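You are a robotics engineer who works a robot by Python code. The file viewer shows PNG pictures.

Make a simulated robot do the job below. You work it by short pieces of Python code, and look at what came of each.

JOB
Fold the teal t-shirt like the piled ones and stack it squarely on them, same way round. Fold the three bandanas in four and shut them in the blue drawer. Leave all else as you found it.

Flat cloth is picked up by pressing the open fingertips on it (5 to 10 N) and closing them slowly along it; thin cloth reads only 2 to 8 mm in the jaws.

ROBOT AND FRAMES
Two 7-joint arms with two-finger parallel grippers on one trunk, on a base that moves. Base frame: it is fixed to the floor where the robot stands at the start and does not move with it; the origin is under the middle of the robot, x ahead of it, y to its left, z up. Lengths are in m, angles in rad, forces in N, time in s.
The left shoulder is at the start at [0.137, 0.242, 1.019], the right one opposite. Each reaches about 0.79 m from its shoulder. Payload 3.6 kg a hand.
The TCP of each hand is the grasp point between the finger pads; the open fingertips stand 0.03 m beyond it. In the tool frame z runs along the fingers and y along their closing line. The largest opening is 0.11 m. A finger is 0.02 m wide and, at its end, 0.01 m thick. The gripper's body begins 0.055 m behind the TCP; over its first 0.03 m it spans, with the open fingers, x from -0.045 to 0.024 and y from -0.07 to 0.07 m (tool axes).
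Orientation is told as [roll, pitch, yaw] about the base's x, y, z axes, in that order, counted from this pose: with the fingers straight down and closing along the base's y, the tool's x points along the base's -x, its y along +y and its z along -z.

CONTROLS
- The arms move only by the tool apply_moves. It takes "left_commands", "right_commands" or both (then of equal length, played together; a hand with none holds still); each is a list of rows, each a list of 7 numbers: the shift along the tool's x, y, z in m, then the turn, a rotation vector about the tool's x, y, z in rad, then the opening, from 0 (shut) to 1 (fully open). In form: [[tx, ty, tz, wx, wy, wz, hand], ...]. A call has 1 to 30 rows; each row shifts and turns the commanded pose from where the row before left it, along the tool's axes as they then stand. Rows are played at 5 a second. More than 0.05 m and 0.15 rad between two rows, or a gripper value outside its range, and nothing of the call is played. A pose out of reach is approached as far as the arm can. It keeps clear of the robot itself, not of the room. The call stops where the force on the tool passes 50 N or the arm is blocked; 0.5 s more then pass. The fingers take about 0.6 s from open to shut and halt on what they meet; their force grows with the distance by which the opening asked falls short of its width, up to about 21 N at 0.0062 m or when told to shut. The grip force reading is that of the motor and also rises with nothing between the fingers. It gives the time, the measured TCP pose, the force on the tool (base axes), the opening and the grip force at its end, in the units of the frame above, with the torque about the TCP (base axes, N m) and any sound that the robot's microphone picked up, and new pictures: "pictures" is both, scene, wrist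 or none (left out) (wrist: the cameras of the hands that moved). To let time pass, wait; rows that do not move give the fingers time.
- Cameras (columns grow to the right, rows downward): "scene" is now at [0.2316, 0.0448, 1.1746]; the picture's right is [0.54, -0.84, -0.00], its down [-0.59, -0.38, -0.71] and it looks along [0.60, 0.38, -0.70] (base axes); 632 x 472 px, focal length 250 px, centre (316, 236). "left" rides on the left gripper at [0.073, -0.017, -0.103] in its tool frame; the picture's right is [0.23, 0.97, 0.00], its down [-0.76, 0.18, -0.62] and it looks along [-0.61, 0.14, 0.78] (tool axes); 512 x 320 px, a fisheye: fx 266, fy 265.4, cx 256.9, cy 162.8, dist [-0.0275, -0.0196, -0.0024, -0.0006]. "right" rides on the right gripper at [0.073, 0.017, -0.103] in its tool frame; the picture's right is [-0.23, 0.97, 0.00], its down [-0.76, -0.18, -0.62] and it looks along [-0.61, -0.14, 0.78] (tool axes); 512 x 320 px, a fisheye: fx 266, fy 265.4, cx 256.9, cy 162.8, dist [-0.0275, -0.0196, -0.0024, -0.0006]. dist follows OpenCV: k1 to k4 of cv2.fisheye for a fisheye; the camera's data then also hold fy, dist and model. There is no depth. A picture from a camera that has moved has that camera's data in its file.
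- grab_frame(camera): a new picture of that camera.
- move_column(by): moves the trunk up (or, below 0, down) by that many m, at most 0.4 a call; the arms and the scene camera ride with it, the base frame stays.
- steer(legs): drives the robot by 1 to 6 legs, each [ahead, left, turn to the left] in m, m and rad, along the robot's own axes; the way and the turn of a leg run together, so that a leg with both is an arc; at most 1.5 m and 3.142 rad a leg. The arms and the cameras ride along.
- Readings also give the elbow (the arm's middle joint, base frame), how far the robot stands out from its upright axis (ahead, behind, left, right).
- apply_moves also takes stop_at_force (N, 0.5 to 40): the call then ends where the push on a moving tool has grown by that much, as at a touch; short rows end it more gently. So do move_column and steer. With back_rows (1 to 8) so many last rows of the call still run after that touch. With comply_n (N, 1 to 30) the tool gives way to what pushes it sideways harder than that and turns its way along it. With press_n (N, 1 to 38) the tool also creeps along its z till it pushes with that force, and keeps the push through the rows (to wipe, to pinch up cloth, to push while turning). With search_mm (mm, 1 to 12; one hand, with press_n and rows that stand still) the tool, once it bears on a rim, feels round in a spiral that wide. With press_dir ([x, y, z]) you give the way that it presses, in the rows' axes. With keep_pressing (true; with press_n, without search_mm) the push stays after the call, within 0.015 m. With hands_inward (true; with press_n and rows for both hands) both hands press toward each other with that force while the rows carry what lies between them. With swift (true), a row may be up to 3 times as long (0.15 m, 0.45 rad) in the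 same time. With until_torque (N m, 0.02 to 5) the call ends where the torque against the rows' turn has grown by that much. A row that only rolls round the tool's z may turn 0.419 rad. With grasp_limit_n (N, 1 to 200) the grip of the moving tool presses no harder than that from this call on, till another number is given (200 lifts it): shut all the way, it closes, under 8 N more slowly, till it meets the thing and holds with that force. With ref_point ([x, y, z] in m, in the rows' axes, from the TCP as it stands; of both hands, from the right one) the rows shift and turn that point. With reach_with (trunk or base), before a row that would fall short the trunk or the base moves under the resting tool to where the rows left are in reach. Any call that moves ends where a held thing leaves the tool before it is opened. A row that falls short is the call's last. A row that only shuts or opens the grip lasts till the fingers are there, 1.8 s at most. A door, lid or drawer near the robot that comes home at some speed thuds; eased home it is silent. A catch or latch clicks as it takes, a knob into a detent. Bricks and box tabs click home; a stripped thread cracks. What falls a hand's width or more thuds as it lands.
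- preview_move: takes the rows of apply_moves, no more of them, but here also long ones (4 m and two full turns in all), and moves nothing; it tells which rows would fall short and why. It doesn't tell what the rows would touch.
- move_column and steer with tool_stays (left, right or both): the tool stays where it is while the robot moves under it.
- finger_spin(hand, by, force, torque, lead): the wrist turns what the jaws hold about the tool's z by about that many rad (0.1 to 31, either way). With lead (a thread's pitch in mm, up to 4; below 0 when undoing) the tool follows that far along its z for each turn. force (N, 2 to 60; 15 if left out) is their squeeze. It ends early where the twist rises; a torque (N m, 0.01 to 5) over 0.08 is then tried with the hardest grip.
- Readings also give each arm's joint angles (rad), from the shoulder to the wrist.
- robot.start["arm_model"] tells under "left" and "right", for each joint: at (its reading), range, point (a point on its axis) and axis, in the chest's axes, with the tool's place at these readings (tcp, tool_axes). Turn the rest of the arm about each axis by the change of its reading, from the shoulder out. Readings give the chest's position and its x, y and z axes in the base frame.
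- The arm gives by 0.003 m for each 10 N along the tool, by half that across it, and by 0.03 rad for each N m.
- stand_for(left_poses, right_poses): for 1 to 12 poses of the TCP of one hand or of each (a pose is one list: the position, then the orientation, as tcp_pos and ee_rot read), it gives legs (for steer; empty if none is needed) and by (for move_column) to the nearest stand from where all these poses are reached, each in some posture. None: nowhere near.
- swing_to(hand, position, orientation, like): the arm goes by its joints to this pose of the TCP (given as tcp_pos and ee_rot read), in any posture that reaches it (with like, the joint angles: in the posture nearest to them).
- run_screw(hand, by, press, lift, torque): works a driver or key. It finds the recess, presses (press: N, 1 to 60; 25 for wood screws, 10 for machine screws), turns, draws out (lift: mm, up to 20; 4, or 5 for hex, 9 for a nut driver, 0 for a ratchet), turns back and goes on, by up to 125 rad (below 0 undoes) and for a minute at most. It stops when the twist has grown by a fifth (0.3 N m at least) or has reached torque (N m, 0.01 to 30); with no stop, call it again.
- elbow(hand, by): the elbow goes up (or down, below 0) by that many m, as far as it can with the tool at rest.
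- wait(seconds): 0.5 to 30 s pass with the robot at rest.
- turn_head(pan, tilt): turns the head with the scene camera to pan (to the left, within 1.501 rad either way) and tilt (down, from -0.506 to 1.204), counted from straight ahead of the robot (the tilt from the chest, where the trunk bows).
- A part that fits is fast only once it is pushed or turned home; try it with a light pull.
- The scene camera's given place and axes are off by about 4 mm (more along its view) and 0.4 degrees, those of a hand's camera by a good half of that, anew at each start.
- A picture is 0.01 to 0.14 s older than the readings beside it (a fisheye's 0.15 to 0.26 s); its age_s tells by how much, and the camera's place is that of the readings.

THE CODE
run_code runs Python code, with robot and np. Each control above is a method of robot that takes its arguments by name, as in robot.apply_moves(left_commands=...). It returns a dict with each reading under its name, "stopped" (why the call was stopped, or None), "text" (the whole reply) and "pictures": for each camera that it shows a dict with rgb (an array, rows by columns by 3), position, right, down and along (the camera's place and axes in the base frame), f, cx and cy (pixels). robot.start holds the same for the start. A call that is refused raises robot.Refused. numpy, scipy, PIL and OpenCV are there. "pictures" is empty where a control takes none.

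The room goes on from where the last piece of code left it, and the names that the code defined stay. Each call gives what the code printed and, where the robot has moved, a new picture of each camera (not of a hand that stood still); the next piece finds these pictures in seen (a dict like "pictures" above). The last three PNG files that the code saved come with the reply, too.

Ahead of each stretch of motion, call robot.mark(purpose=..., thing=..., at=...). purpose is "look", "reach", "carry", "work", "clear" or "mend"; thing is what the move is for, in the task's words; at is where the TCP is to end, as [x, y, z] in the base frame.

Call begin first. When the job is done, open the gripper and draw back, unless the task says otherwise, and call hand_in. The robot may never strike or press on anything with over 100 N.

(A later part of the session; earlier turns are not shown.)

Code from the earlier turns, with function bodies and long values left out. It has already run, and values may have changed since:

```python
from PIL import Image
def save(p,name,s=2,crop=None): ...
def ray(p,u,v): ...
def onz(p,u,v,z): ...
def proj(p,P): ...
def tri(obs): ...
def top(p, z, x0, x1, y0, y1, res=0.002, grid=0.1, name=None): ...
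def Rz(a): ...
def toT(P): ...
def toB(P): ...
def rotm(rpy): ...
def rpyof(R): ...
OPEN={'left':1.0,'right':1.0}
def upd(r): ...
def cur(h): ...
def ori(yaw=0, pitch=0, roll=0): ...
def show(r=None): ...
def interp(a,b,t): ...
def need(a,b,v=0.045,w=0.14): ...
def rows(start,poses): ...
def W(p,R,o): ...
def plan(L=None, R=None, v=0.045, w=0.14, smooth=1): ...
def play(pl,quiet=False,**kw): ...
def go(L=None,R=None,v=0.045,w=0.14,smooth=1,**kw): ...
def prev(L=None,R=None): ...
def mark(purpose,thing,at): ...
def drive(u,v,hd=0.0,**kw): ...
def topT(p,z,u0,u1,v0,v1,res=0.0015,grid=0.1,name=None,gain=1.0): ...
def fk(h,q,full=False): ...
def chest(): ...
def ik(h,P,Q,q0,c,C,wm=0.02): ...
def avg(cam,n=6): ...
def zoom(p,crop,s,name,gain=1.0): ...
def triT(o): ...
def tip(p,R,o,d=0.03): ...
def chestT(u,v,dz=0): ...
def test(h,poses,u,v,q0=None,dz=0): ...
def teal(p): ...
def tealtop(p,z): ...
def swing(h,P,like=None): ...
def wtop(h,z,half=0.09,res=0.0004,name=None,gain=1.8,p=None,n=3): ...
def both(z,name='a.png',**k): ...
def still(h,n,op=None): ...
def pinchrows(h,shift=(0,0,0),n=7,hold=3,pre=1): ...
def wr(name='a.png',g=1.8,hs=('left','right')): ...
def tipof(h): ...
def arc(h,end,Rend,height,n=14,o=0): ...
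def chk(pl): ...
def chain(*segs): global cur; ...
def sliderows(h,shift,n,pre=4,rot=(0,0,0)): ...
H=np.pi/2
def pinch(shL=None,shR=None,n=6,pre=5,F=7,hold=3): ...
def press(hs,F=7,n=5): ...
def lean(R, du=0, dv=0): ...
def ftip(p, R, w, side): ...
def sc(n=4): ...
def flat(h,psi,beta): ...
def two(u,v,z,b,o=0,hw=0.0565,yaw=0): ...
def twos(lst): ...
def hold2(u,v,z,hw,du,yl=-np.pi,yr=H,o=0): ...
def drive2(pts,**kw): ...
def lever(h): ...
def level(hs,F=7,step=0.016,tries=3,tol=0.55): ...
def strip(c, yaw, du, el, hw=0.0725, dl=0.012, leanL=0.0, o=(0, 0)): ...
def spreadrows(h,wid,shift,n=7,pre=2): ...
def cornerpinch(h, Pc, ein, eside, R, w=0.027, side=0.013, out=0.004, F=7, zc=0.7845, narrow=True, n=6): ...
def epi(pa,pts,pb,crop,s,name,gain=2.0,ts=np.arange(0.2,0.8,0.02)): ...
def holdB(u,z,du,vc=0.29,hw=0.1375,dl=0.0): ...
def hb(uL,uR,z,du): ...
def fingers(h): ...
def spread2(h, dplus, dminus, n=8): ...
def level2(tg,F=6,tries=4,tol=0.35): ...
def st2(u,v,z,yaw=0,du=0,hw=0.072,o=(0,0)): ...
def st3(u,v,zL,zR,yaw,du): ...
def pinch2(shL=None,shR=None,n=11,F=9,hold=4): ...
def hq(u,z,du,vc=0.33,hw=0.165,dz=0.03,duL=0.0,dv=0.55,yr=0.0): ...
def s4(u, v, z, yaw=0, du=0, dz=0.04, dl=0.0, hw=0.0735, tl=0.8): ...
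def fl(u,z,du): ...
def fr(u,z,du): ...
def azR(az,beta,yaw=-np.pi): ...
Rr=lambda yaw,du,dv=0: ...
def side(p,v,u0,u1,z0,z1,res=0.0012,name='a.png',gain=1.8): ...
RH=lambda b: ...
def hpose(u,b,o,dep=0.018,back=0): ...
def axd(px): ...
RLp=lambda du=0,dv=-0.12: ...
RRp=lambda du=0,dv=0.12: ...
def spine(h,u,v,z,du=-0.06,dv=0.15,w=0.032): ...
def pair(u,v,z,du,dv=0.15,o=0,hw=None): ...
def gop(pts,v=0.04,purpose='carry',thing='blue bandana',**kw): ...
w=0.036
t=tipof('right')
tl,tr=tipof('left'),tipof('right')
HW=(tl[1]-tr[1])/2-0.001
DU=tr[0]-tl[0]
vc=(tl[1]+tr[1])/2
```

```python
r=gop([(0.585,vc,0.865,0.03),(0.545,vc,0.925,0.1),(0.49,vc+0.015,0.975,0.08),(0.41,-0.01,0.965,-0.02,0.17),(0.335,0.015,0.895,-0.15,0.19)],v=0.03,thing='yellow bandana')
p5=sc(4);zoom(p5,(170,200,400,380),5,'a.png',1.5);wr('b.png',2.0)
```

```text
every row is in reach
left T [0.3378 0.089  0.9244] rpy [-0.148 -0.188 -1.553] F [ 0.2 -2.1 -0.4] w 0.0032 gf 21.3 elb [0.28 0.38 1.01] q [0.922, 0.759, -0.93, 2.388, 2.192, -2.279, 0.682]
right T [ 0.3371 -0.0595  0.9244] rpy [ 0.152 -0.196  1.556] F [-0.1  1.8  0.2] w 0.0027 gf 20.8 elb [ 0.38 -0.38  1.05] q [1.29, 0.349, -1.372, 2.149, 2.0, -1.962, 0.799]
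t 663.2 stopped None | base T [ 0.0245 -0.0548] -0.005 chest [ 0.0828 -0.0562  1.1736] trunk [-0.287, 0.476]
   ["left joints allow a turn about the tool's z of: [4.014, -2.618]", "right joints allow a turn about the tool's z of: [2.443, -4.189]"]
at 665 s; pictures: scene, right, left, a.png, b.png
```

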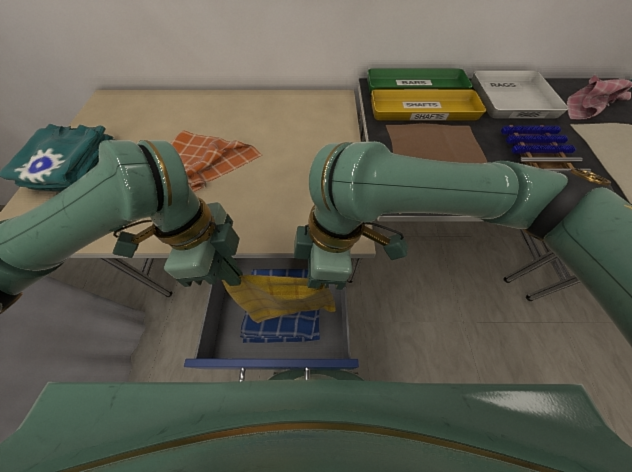

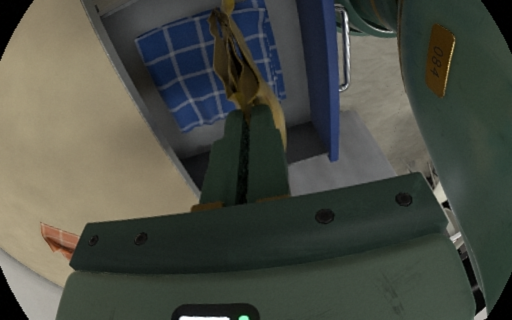

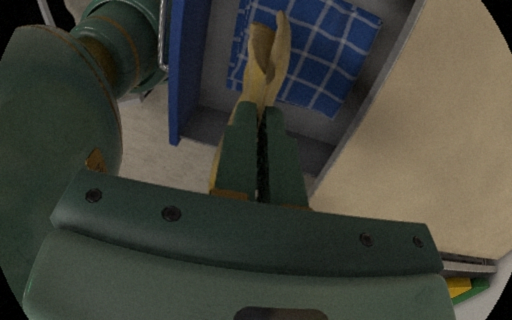

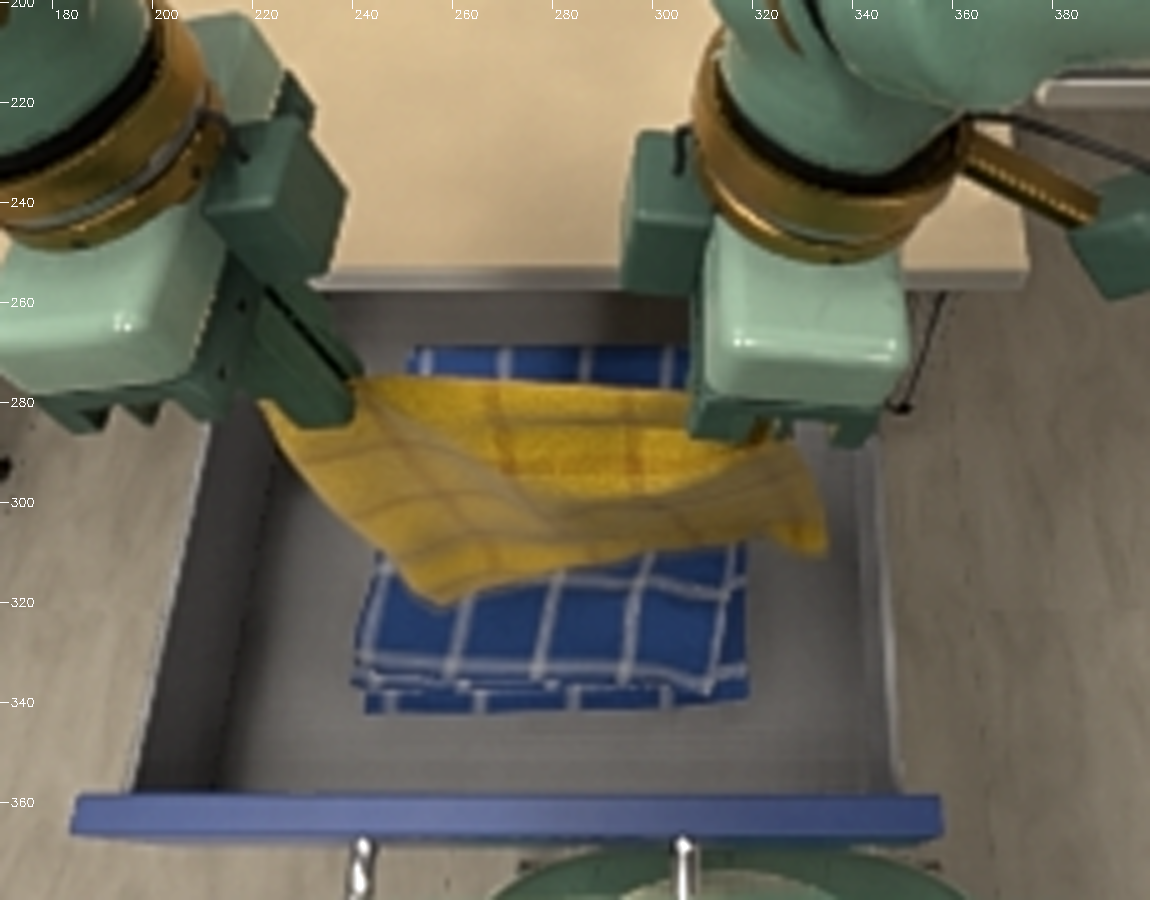

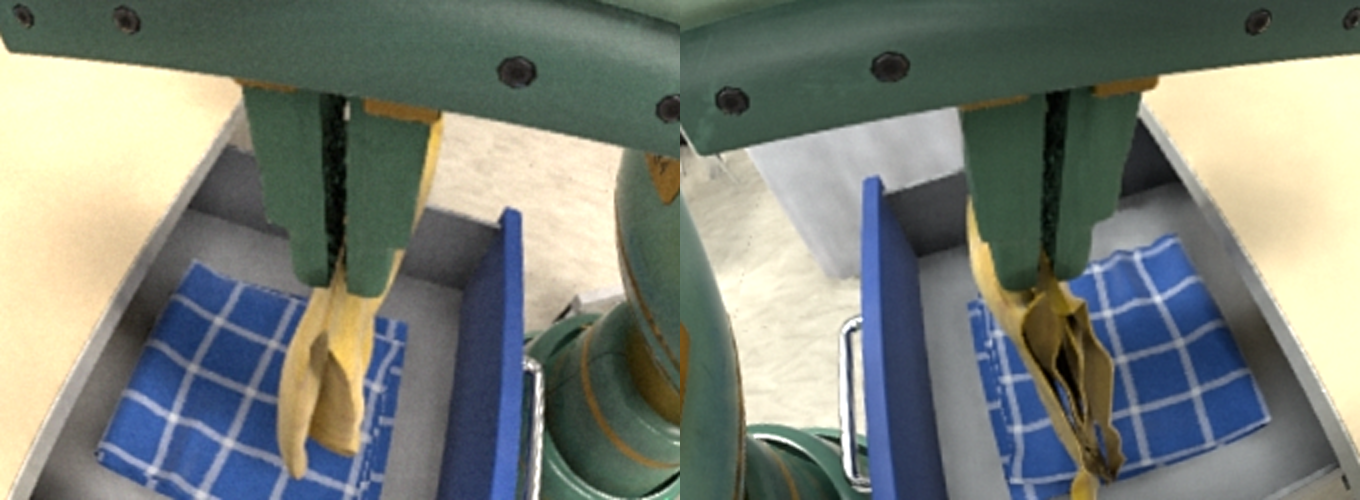

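```python
HW-=0.0005
r=gop([(0.29,0.028,0.878,-0.32,0.2),(0.243,0.033,0.86,-0.48,0.2),(0.252,0.033,0.843,-0.42,0.2),(0.282,0.033,0.829,-0.3,0.19),(0.335,0.033,0.777,-0.03,0.16),(0.385,0.033,0.727,0.27,0.15),(0.407,0.033,0.69,0.48,0.15)],v=0.022,thing='yellow bandana')
p5=sc(4);zoom(p5,(170,220,400,380),5,'a.png',1.8);wr('b.png',2.2)
```

```text
every row is in reach
left T [0.3937 0.1052 0.7161] rpy [ 0.478 -0.14  -1.612] F [-0.  -0.5  0. ] w 0.0032 gf 21.1 elb [0.12 0.35 0.9 ] q [0.141, 0.627, -0.782, 2.077, 0.518, -1.4, -0.22]
right T [ 0.3917 -0.0404  0.7156] rpy [-0.48  -0.136  1.607] F [-0.1 -0.4  0.1] w 0.0026 gf 20.9 elb [ 0.29 -0.35  0.93] q [0.848, 0.264, -1.651, 1.792, 0.67, -1.646, 0.593]
t 668.9 stopped None | base T [ 0.0245 -0.0548] -0.005 chest [ 0.083  -0.0564  1.1727] trunk [-0.287, 0.476]
   ["left joints allow a turn about the tool's z of: [4.189, -1.92]", "right joints allow a turn about the tool's z of: [2.793, -4.363]"]
at 670 s; pictures: scene, right, left, a.png, b.png
```

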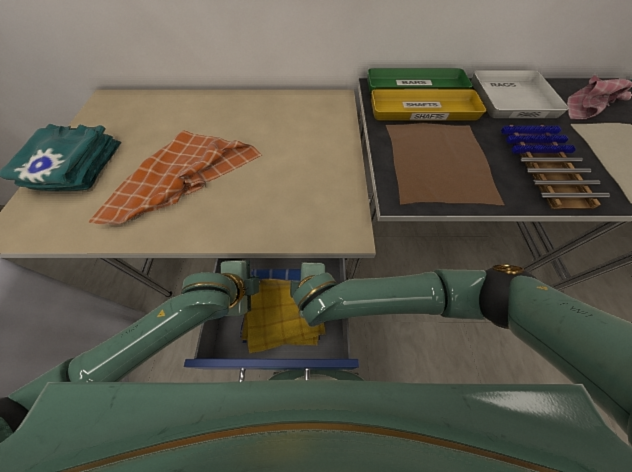

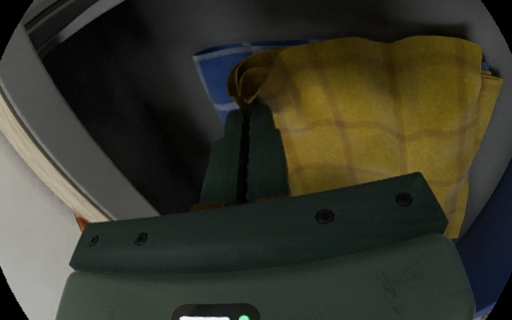

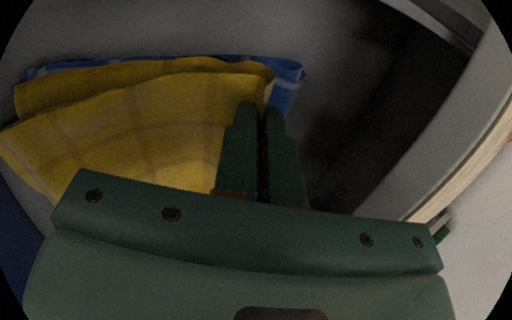

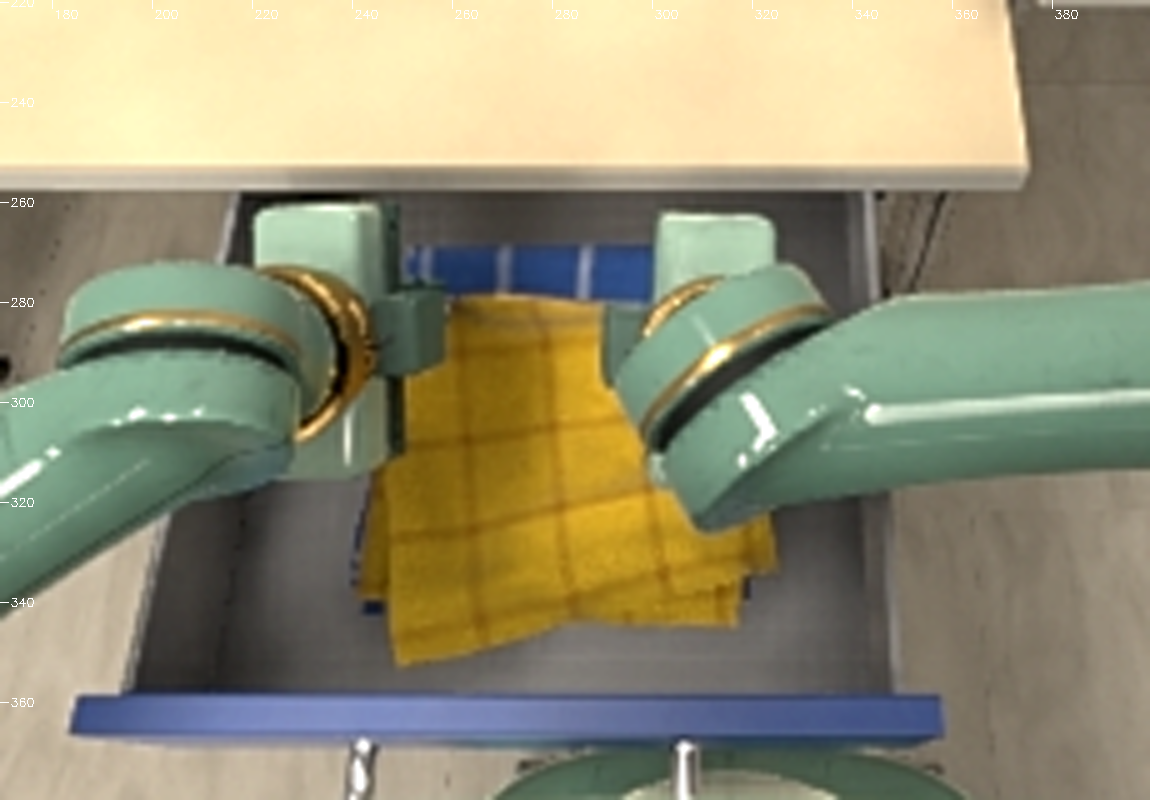

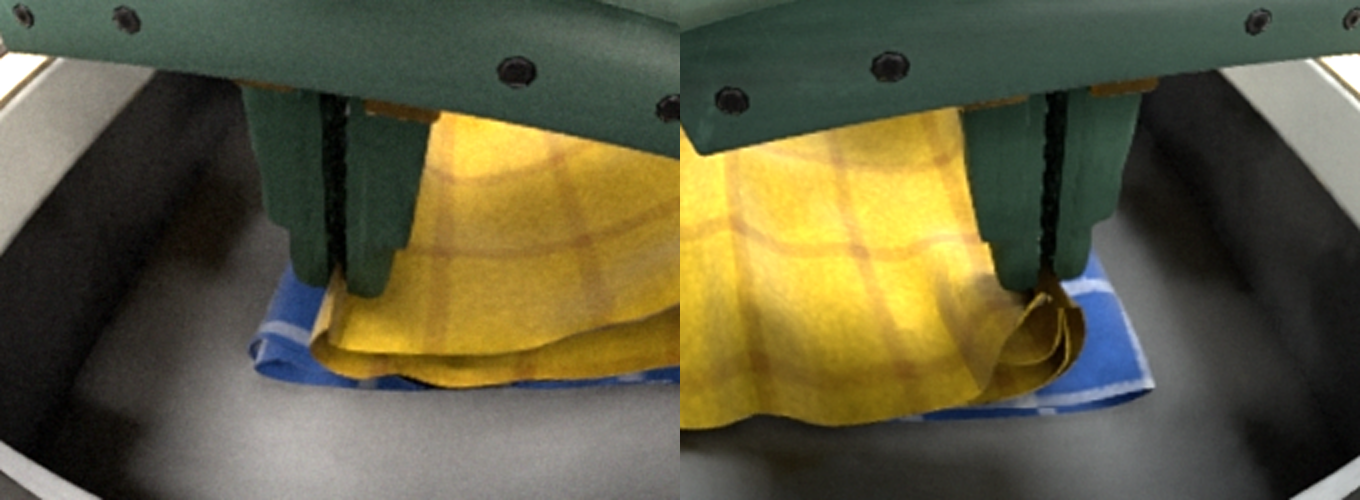

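```python
p5=sc(8);topT(p5,0.672,0.18,0.50,-0.16,0.22,0.0004,0.05,'a.png',1.8)
a=avg('right',6);b=avg('left',6)
Image.fromarray(np.hstack([topT(b,0.672,0.20,0.48,0.0,0.18,0.0003,0.02,None,3.0),topT(a,0.672,0.20,0.48,-0.12,0.06,0.0003,0.02,None,2.6)])).save('b.png')
```

```text
at 670 s; pictures: a.png, b.png
```

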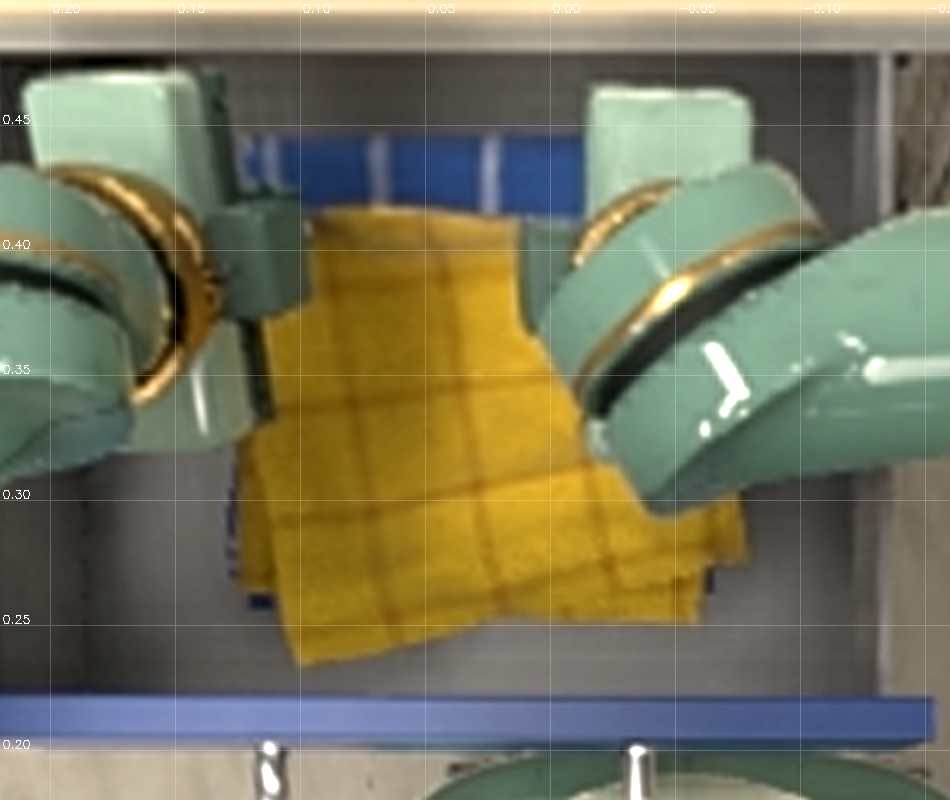

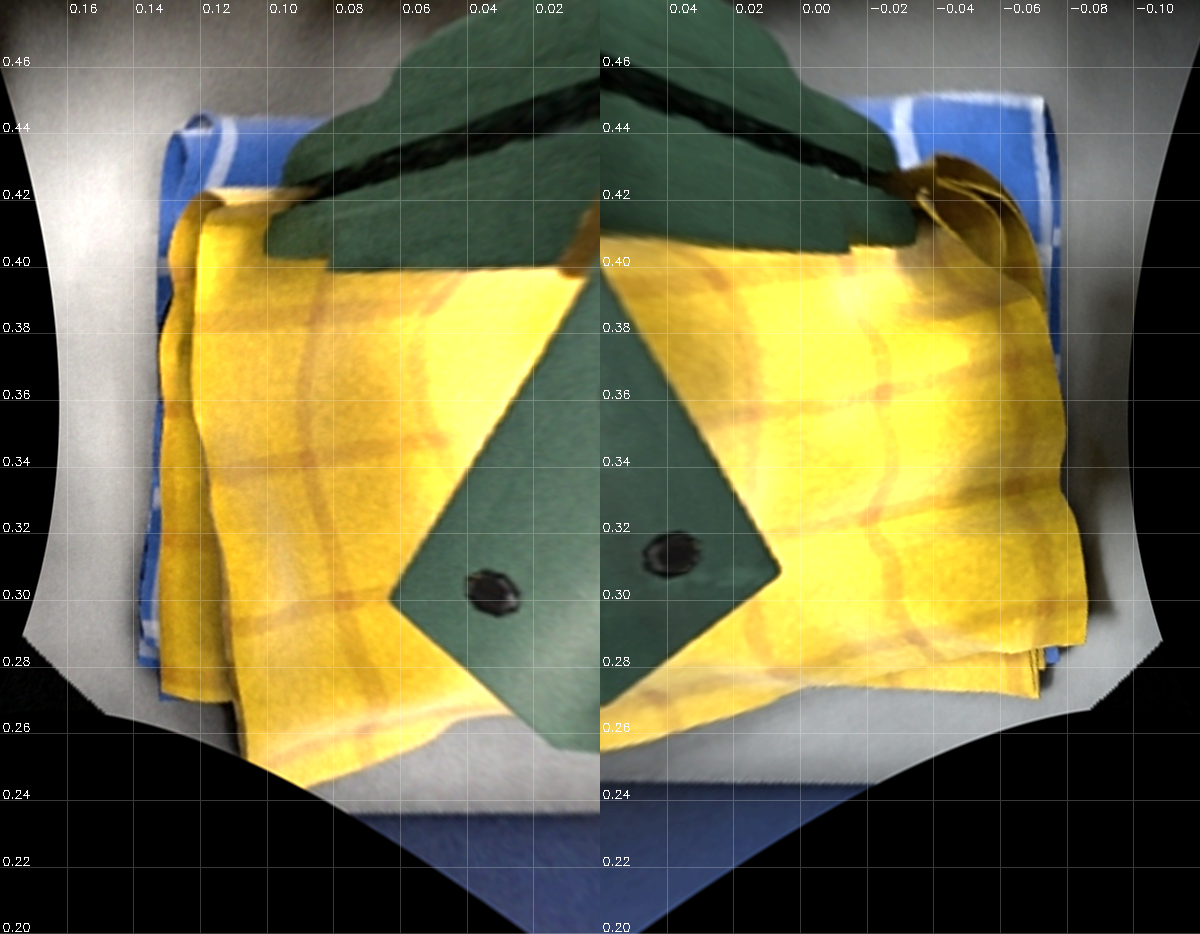

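```python
o=0.024/0.11
a=pair(0.412,0.033,0.683,0.48,0.15,0);b=pair(0.413,0.033,0.687,0.48,0.15,o);c=pair(0.395,0.033,0.73,0.3,0.15,o);d=pair(0.36,0.033,0.78,0.05,0.15,o)
pl=chain(([a[0]],[a[1]],0.01),([b[0]],[b[1]],0.002),([c[0],d[0]],[c[1],d[1]],0.035))
if chk(pl):
    mark('clear','yellow bandana',d[1][0]);play(pl)
p5=sc(8);topT(p5,0.672,0.18,0.50,-0.16,0.22,0.0004,0.05,'a.png',1.8)
a=avg('right',6);b=avg('left',6)
Image.fromarray(np.hstack([topT(b,0.672,0.20,0.48,0.0,0.18,0.0003,0.02,None,2.6),topT(a,0.672,0.20,0.48,-0.12,0.06,0.0003,0.02,None,2.2)])).save('b.png')
```

```text
every row is in reach
left T [0.3588 0.1054 0.8084] rpy [ 0.05  -0.155 -1.568] F [ 0.4 -0.2 -0.4] w 0.0239 gf 0.1 elb [0.18 0.35 0.92] q [0.36, 0.632, -0.688, 2.276, 1.487, -2.211, 0.204]
right T [ 0.3565 -0.04    0.8098] rpy [-0.058 -0.154  1.579] F [-0.2 -0.3  0.1] w 0.0244 gf 0.0 elb [ 0.33 -0.36  0.97] q [1.005, 0.279, -1.464, 1.988, 1.447, -1.929, 0.651]
t 672.7 stopped None | base T [ 0.0245 -0.0548] -0.005 chest [ 0.0827 -0.0561  1.1734] trunk [-0.287, 0.476]
   ["left joints allow a turn about the tool's z of: [3.142, -2.793]", "right joints allow a turn about the tool's z of: [2.443, -3.665]"]
at 673 s; pictures: scene, right, left, a.png, b.png
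```

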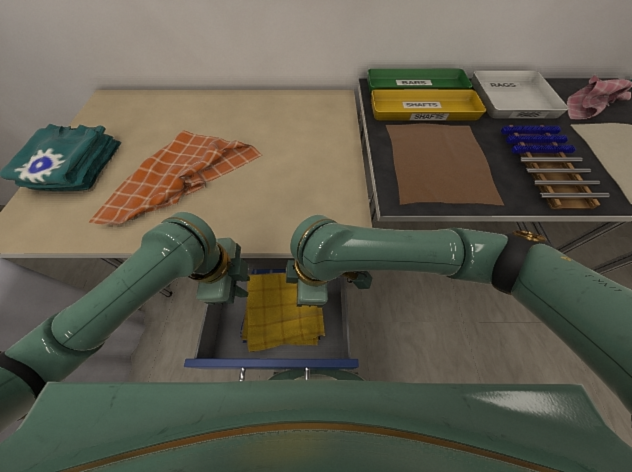

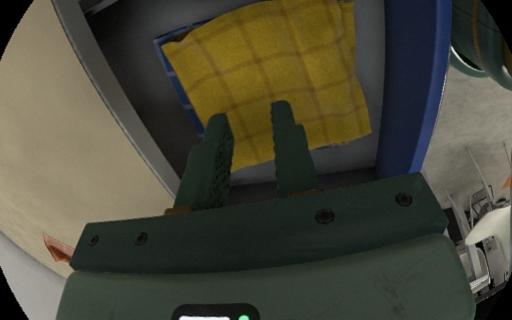

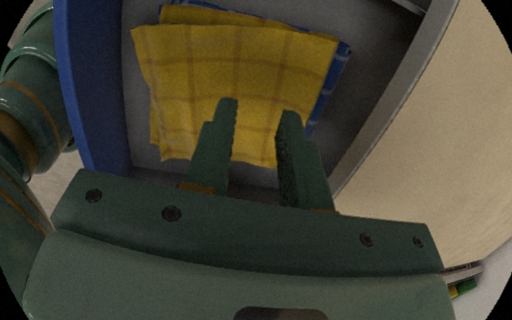

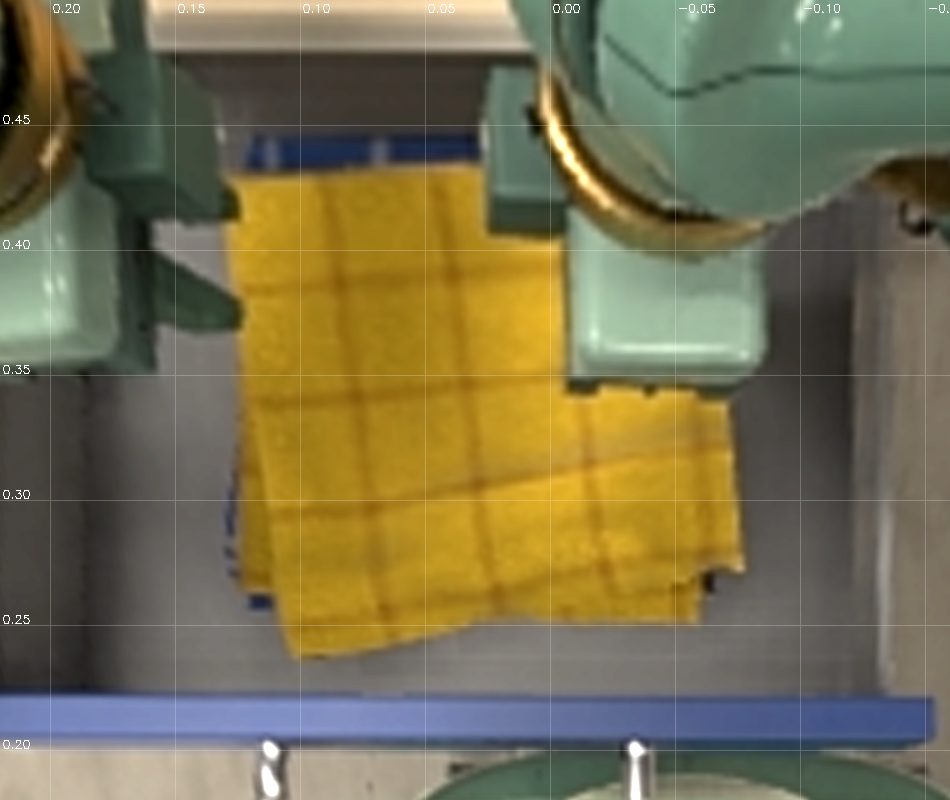

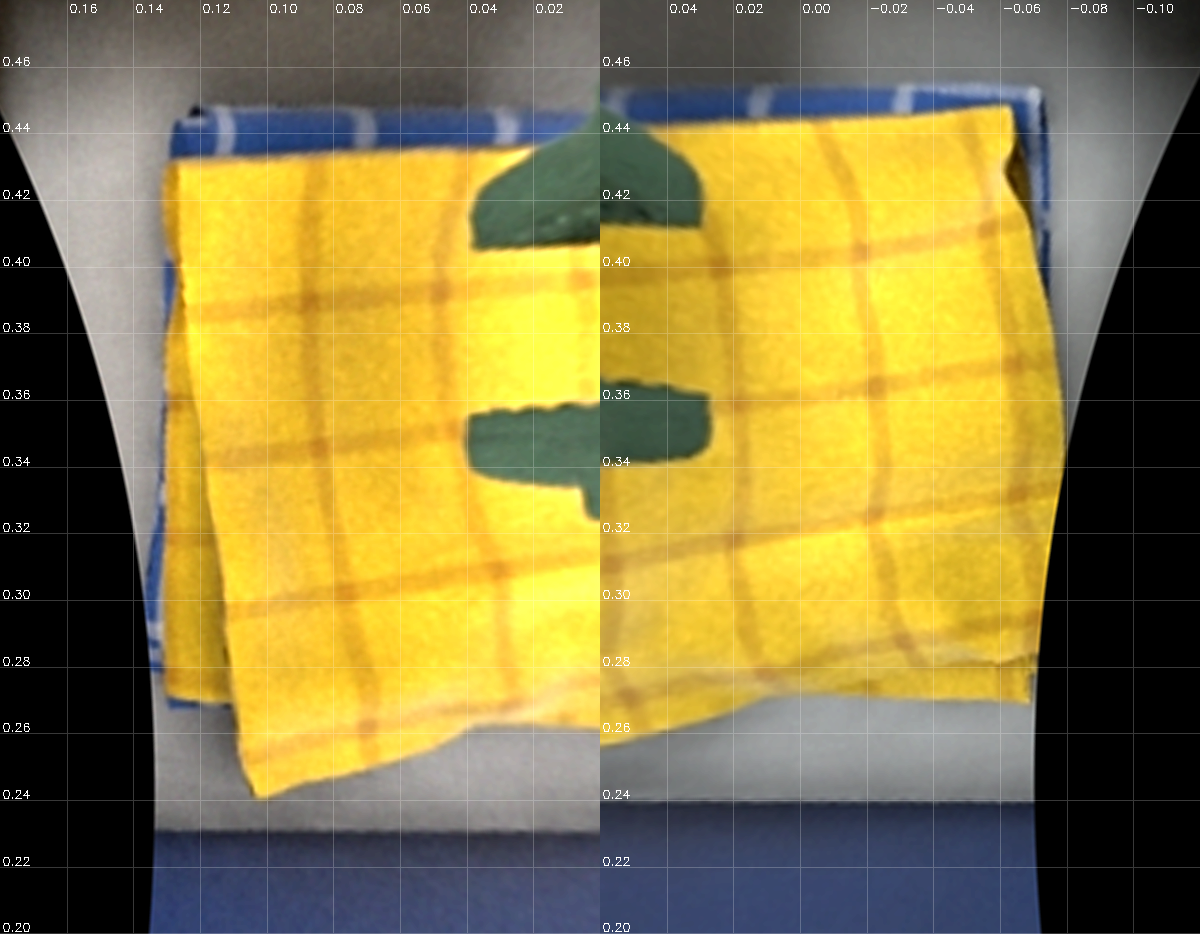

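```python
print(triT([(b,130,30),(a,371,133),(p5,249,351)]))
w=0.042
Rf=lean(ori(-H+0.14),0,0)
c=np.array([0.301,0.1015])
Lp=[tip([c[0]+0.02,c[1],0.73],Rf,w/0.11),tip([*c,0.69],Rf,w/0.11)]
Rp=[tip([0.38,-0.05,0.83],RRp(0.05,0.12),0.28),tip([0.44,-0.07,0.87],RRp(0.1,0.1),0.32)]
pl=plan(Lp,Rp,v=0.03)
if chk(pl):
    mark('mend','yellow bandana',Lp[-1][0]);play(pl)
    wtop('left',0.672,half=0.08,res=0.00025,name='a.png',gain=2.8);wr('b.png',2.4,('left',))
```

```text
(array([0.241 , 0.1017, 0.6637]), [0.0039, 0.0061, 0.0035])
every row is in reach
left T [0.3009 0.1021 0.7201] rpy [ 0.003  0.005 -1.433] F [ 0.3 -0.2  0. ] w 0.0419 gf 0.1 elb [0.13 0.34 0.9 ] q [0.197, 0.576, -0.855, 2.152, 1.121, -2.115, 0.286]
right T [ 0.4376 -0.0729  0.8995] rpy [-0.094 -0.096  1.575] F [-0.1  0.1  0.3] w 0.0344 gf 0.0 elb [ 0.38 -0.37  1.04] q [1.265, 0.332, -1.346, 1.939, 1.785, -2.065, 0.627]
t 674.3 stopped None | base T [ 0.0245 -0.0548] -0.005 chest [ 0.0828 -0.0561  1.1733] trunk [-0.287, 0.476]
   ["left joints allow a turn about the tool's z of: [3.491, -2.443]", "right joints allow a turn about the tool's z of: [2.443, -3.84]"]
at 674 s; pictures: scene, right, left, a.png, b.png
```

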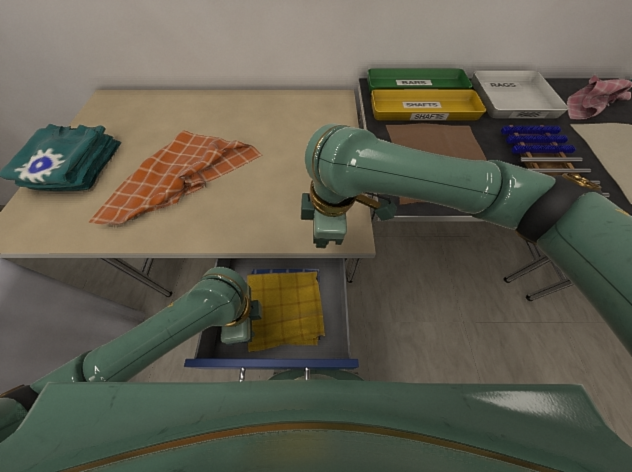

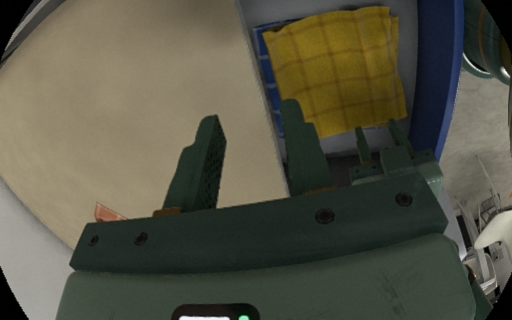

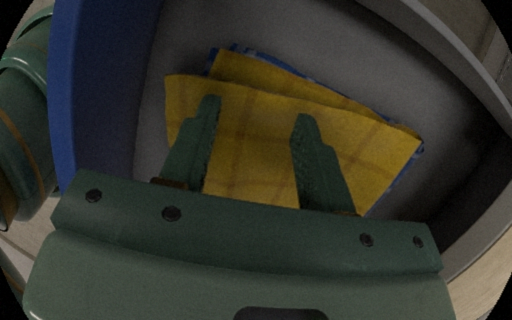

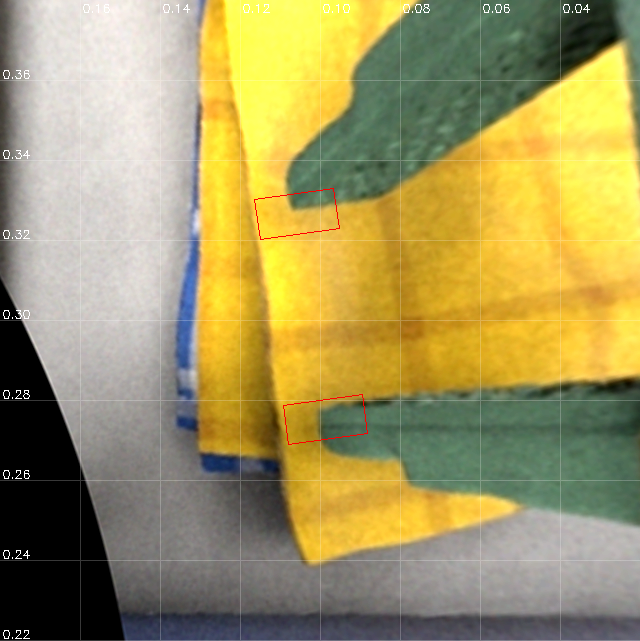

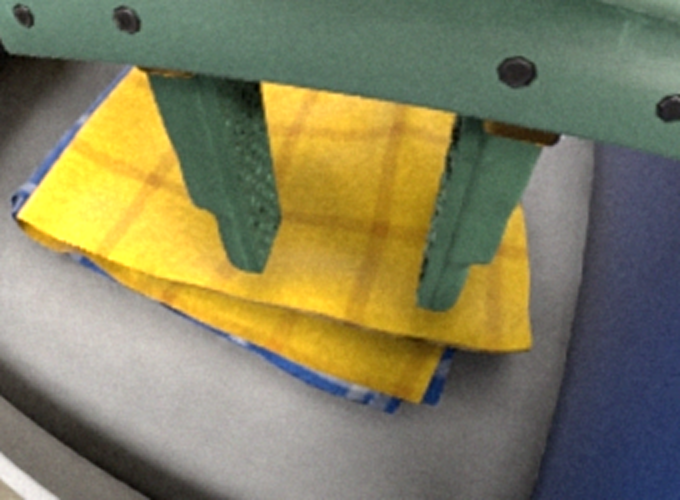

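```python
c=np.array([0.309,0.1015])
play(chain(([tip([*c,0.673],Rf,w/0.11)],None,0.008)),quiet=True)
r=press(['left'],7,5)
if r['left_force'][2]<4: r=press(['left'],7,4)
level2({'left':0.0},F=7,tries=3,tol=0.5)
print(tipof('left'))
e=np.array([np.cos(0.14),np.sin(0.14),0])
r=pinch2(tuple(e*0.016),None,n=10,F=7);wr('b.png',2.4,('left',));print(tipof('left'))
```

```text
{'left': (array([0.3091, 0.1007, 0.6617]), 1.4)}
{'left': (array([0.3094, 0.1007, 0.6605]), 7.2)}
levers {'left': -0.43} {'left': 7.2}
[0.3094 0.1007 0.6605]
left T [0.3245 0.1028 0.6902] rpy [ 0.    -0.005 -1.432] F [-1.4 -0.3  6.7] w 0.0031 gf 9.9 elb [0.14 0.33 0.9 ] q [0.239, 0.552, -0.859, 2.0, 1.056, -1.96, 0.147]
right T [ 0.437  -0.0731  0.8992] rpy [-0.096 -0.096  1.575] F [-0.3 -0.   0.2] w 0.0344 gf 0.0 elb [ 0.38 -0.37  1.04] q [1.265, 0.33, -1.346, 1.939, 1.782, -2.063, 0.627]
t 681.1 stopped None | base T [ 0.0245 -0.0548] -0.005 chest [ 0.0824 -0.0562  1.1733] trunk [-0.287, 0.476]
   ["left joints allow a turn about the tool's z of: [3.491, -2.443]"]
[0.3245 0.1027 0.6602]
at 681 s; pictures: scene, left, b.png
```

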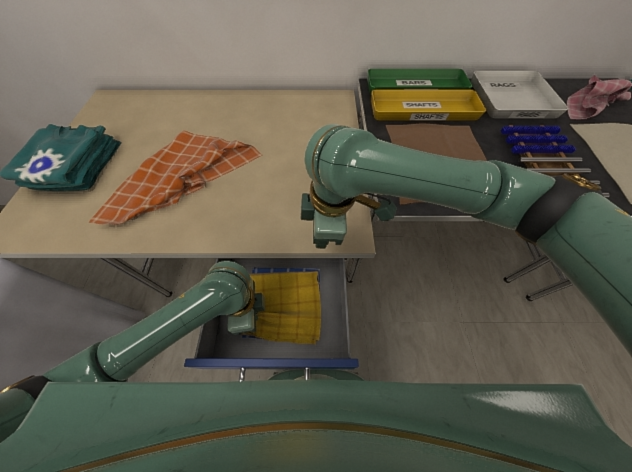

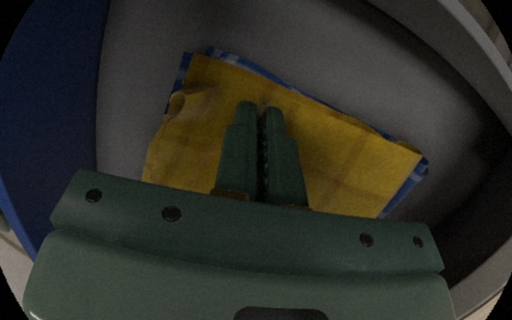

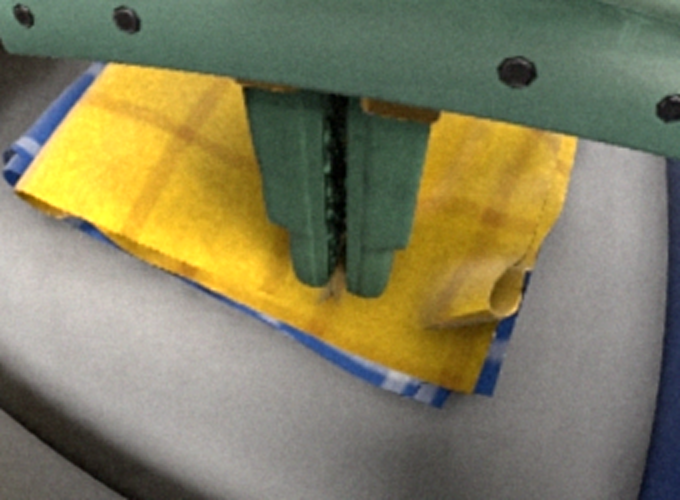

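```python
p5=sc(8);topT(p5,0.665,0.18,0.50,-0.16,0.22,0.0004,0.05,'a.png',1.8)
b=avg('left',8);topT(b,0.663,0.22,0.46,0.02,0.17,0.00025,0.02,'b.png',3.0)
a=avg('right',8);topT(a,0.665,0.20,0.48,-0.12,0.18,0.0004,0.02,'c.png',2.0)
```

```text
at 681 s; pictures: a.png, b.png, c.png
```

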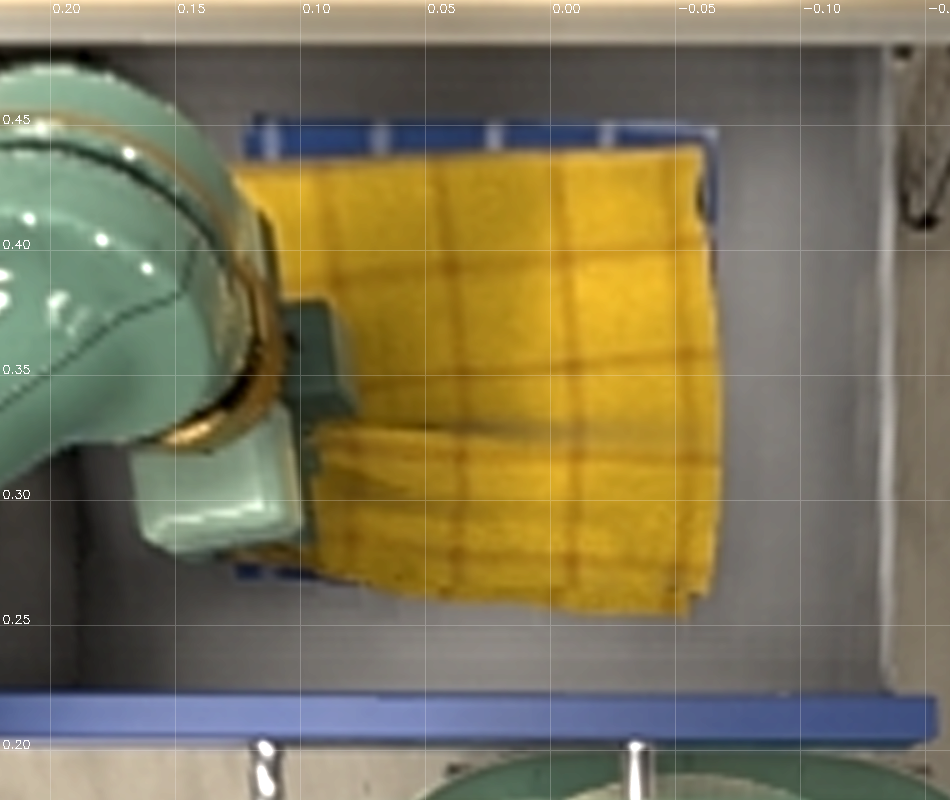

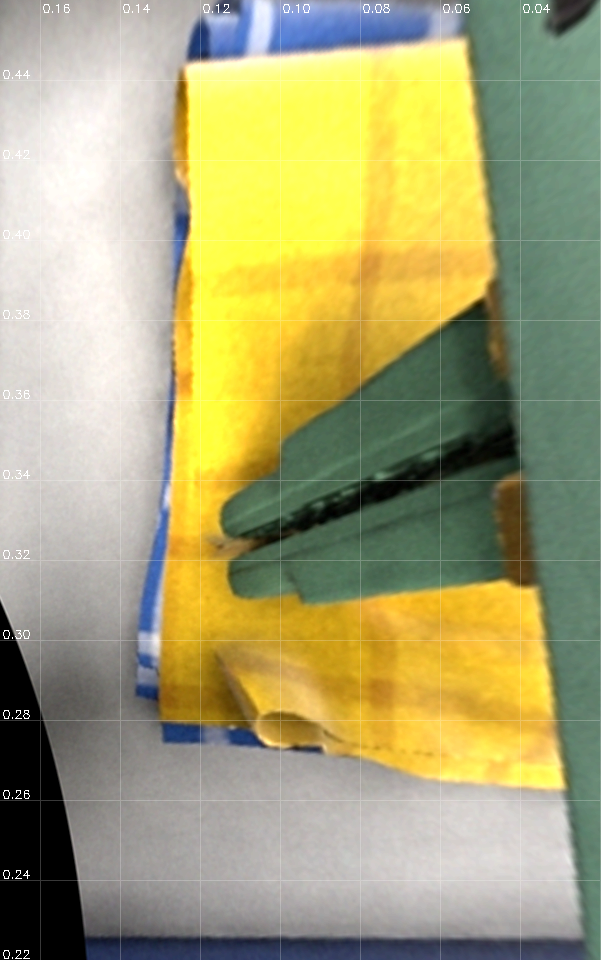

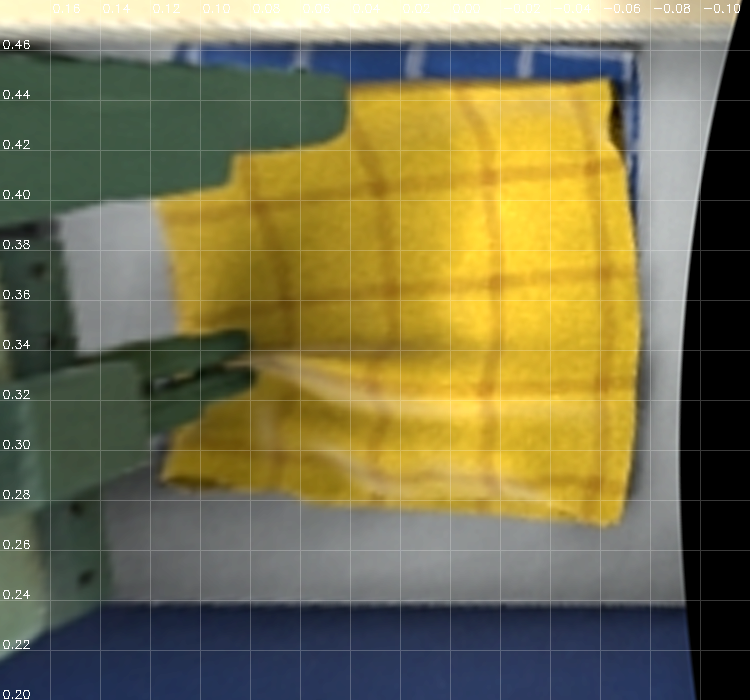

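```python
Rg=lean(ori(-H+0.0),0.0,0)
Lp=[tip([0.33,0.104,0.672],Rf,0),tip([0.363,0.112,0.68],lean(ori(-H+0.03),0.05,0),0),tip([0.354,0.114,0.666],Rg,0)]
mark('mend','yellow bandana',Lp[-1][0])
play(plan(Lp,None,v=0.008))
p5=sc(8);topT(p5,0.665,0.18,0.50,-0.16,0.22,0.0004,0.05,'a.png',1.8)
b=avg('left',8);topT(b,0.663,0.24,0.48,0.02,0.17,0.00025,0.02,'b.png',3.0);wr('c.png',2.6,('left',))
```

```text
left T [0.3541 0.1149 0.6936] rpy [ 0.002  0.    -1.57 ] F [ 0.4 -0.3  0.2] w 0.0031 gf 10.1 elb [0.17 0.33 0.9 ] q [0.323, 0.569, -0.857, 1.943, 1.121, -1.944, -0.024]
right T [ 0.4374 -0.073   0.899 ] rpy [-0.094 -0.096  1.573] F [-0.3  0.1  0. ] w 0.0344 gf 0.1 elb [ 0.38 -0.37  1.04] q [1.265, 0.33, -1.346, 1.939, 1.782, -2.065, 0.627]
t 683.2 stopped None | base T [ 0.0245 -0.0548] -0.005 chest [ 0.083  -0.056   1.1733] trunk [-0.287, 0.476]
   ["left joints allow a turn about the tool's z of: [3.142, -2.793]"]
at 683 s; pictures: scene, left, a.png, b.png, c.png
```

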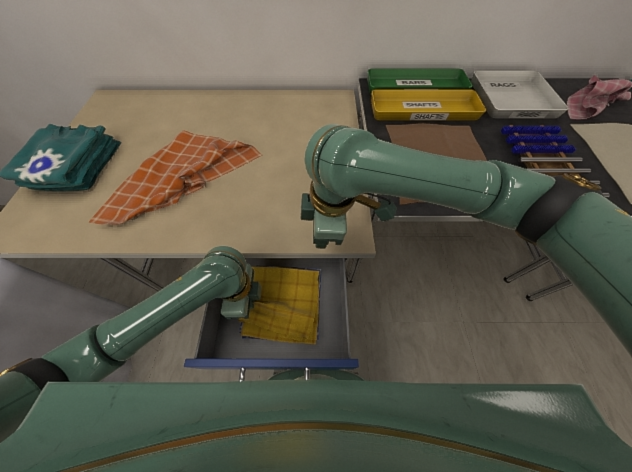

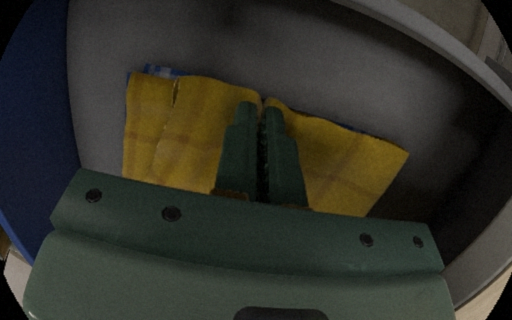

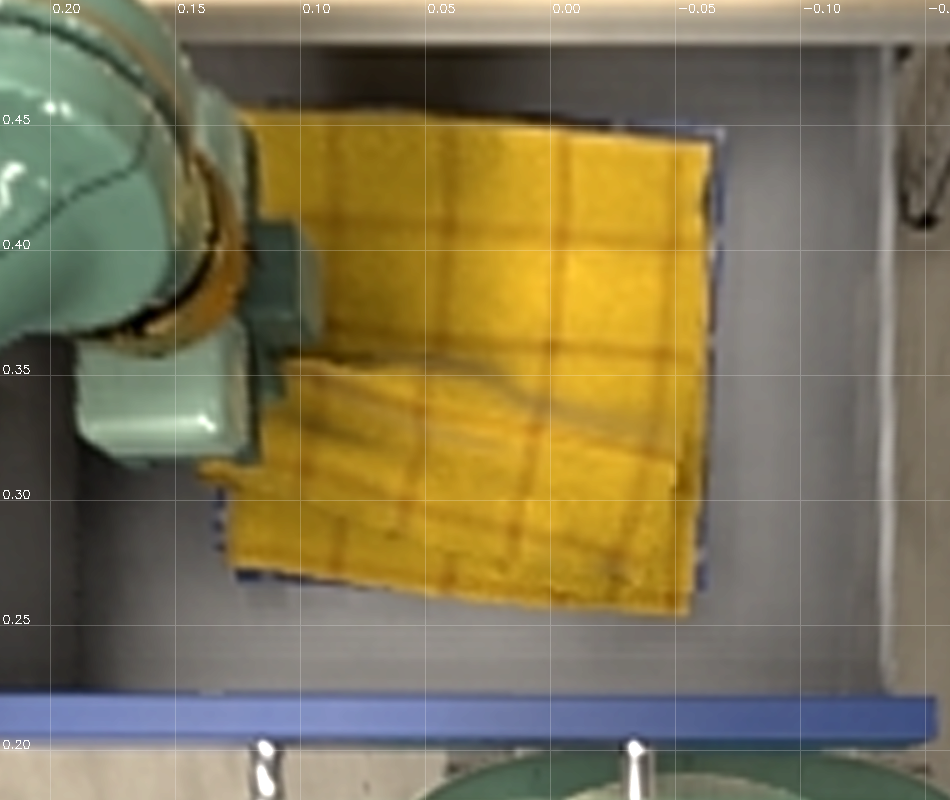

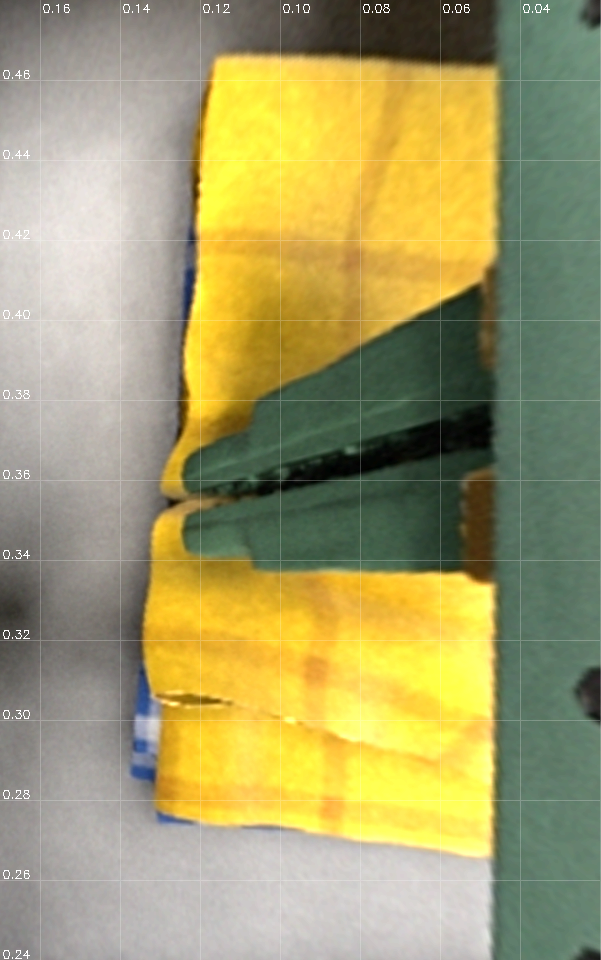

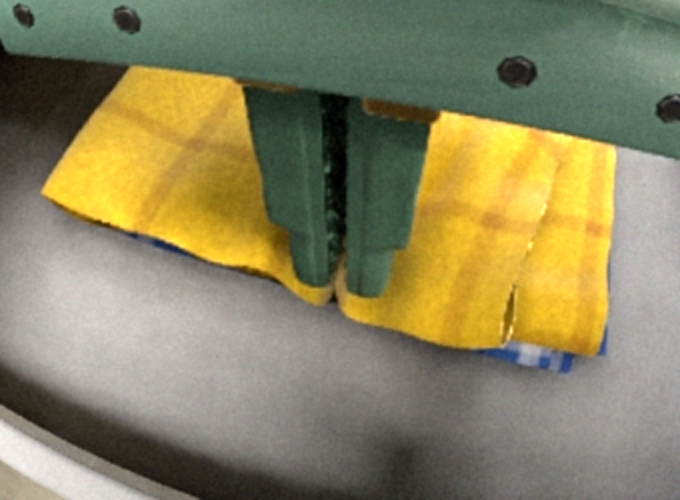

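```python
play(chain(([tip([0.355,0.1135,0.661],lean(ori(-H),-0.015,0),0)],None,0.004)),quiet=True)
press(['left'],5,3)
rw,o=spread2('left',(0,0),(-0.036,-0.002),n=8)
r=upd(robot.apply_moves(left_commands=rw,press_n=5));OPEN['left']=o;print(r['left_width'],lever('left')[0])
t=tipof('left');P,R,_=cur('left')
mark('clear','yellow bandana',[0.44,0.17,0.9])
Lp=[tip(t+[0,0,0.03],R,o),tip([0.345,0.12,0.77],RLp(0.0,-0.08),0.33),tip([0.44,0.17,0.87],RLp(0.1,-0.1),0.33)]
pl=plan(Lp,None,v=0.035)
if chk(pl): play(pl)
p5=sc(8);topT(p5,0.665,0.18,0.50,-0.16,0.22,0.0004,0.05,'a.png',1.8)
a=avg('right',8);zoom(a,(230,0,450,170),5,'b.png',2.0)
```

```text
{'left': (array([0.3555, 0.1131, 0.6605]), 3.8)}
0.0385 -0.039800836144583476
every row is in reach
left T [0.4379 0.1726 0.8973] rpy [ 0.096 -0.096 -1.579] F [ 0.2  0.1 -0.4] w 0.0357 gf 0.0 elb [0.24 0.4  0.99] q [0.717, 0.812, -0.646, 2.189, 1.888, -2.307, 0.227]
right T [ 0.4373 -0.0729  0.8991] rpy [-0.096 -0.096  1.575] F [-0.2 -0.2  0.2] w 0.0344 gf 0.0 elb [ 0.38 -0.37  1.04] q [1.264, 0.33, -1.346, 1.939, 1.782, -2.063, 0.627]
t 689.2 stopped None | base T [ 0.0245 -0.0548] -0.005 chest [ 0.0828 -0.056   1.1734] trunk [-0.287, 0.476]
   ["left joints allow a turn about the tool's z of: [3.491, -2.793]"]
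at 689 s; pictures: scene, left, a.png, b.png
```

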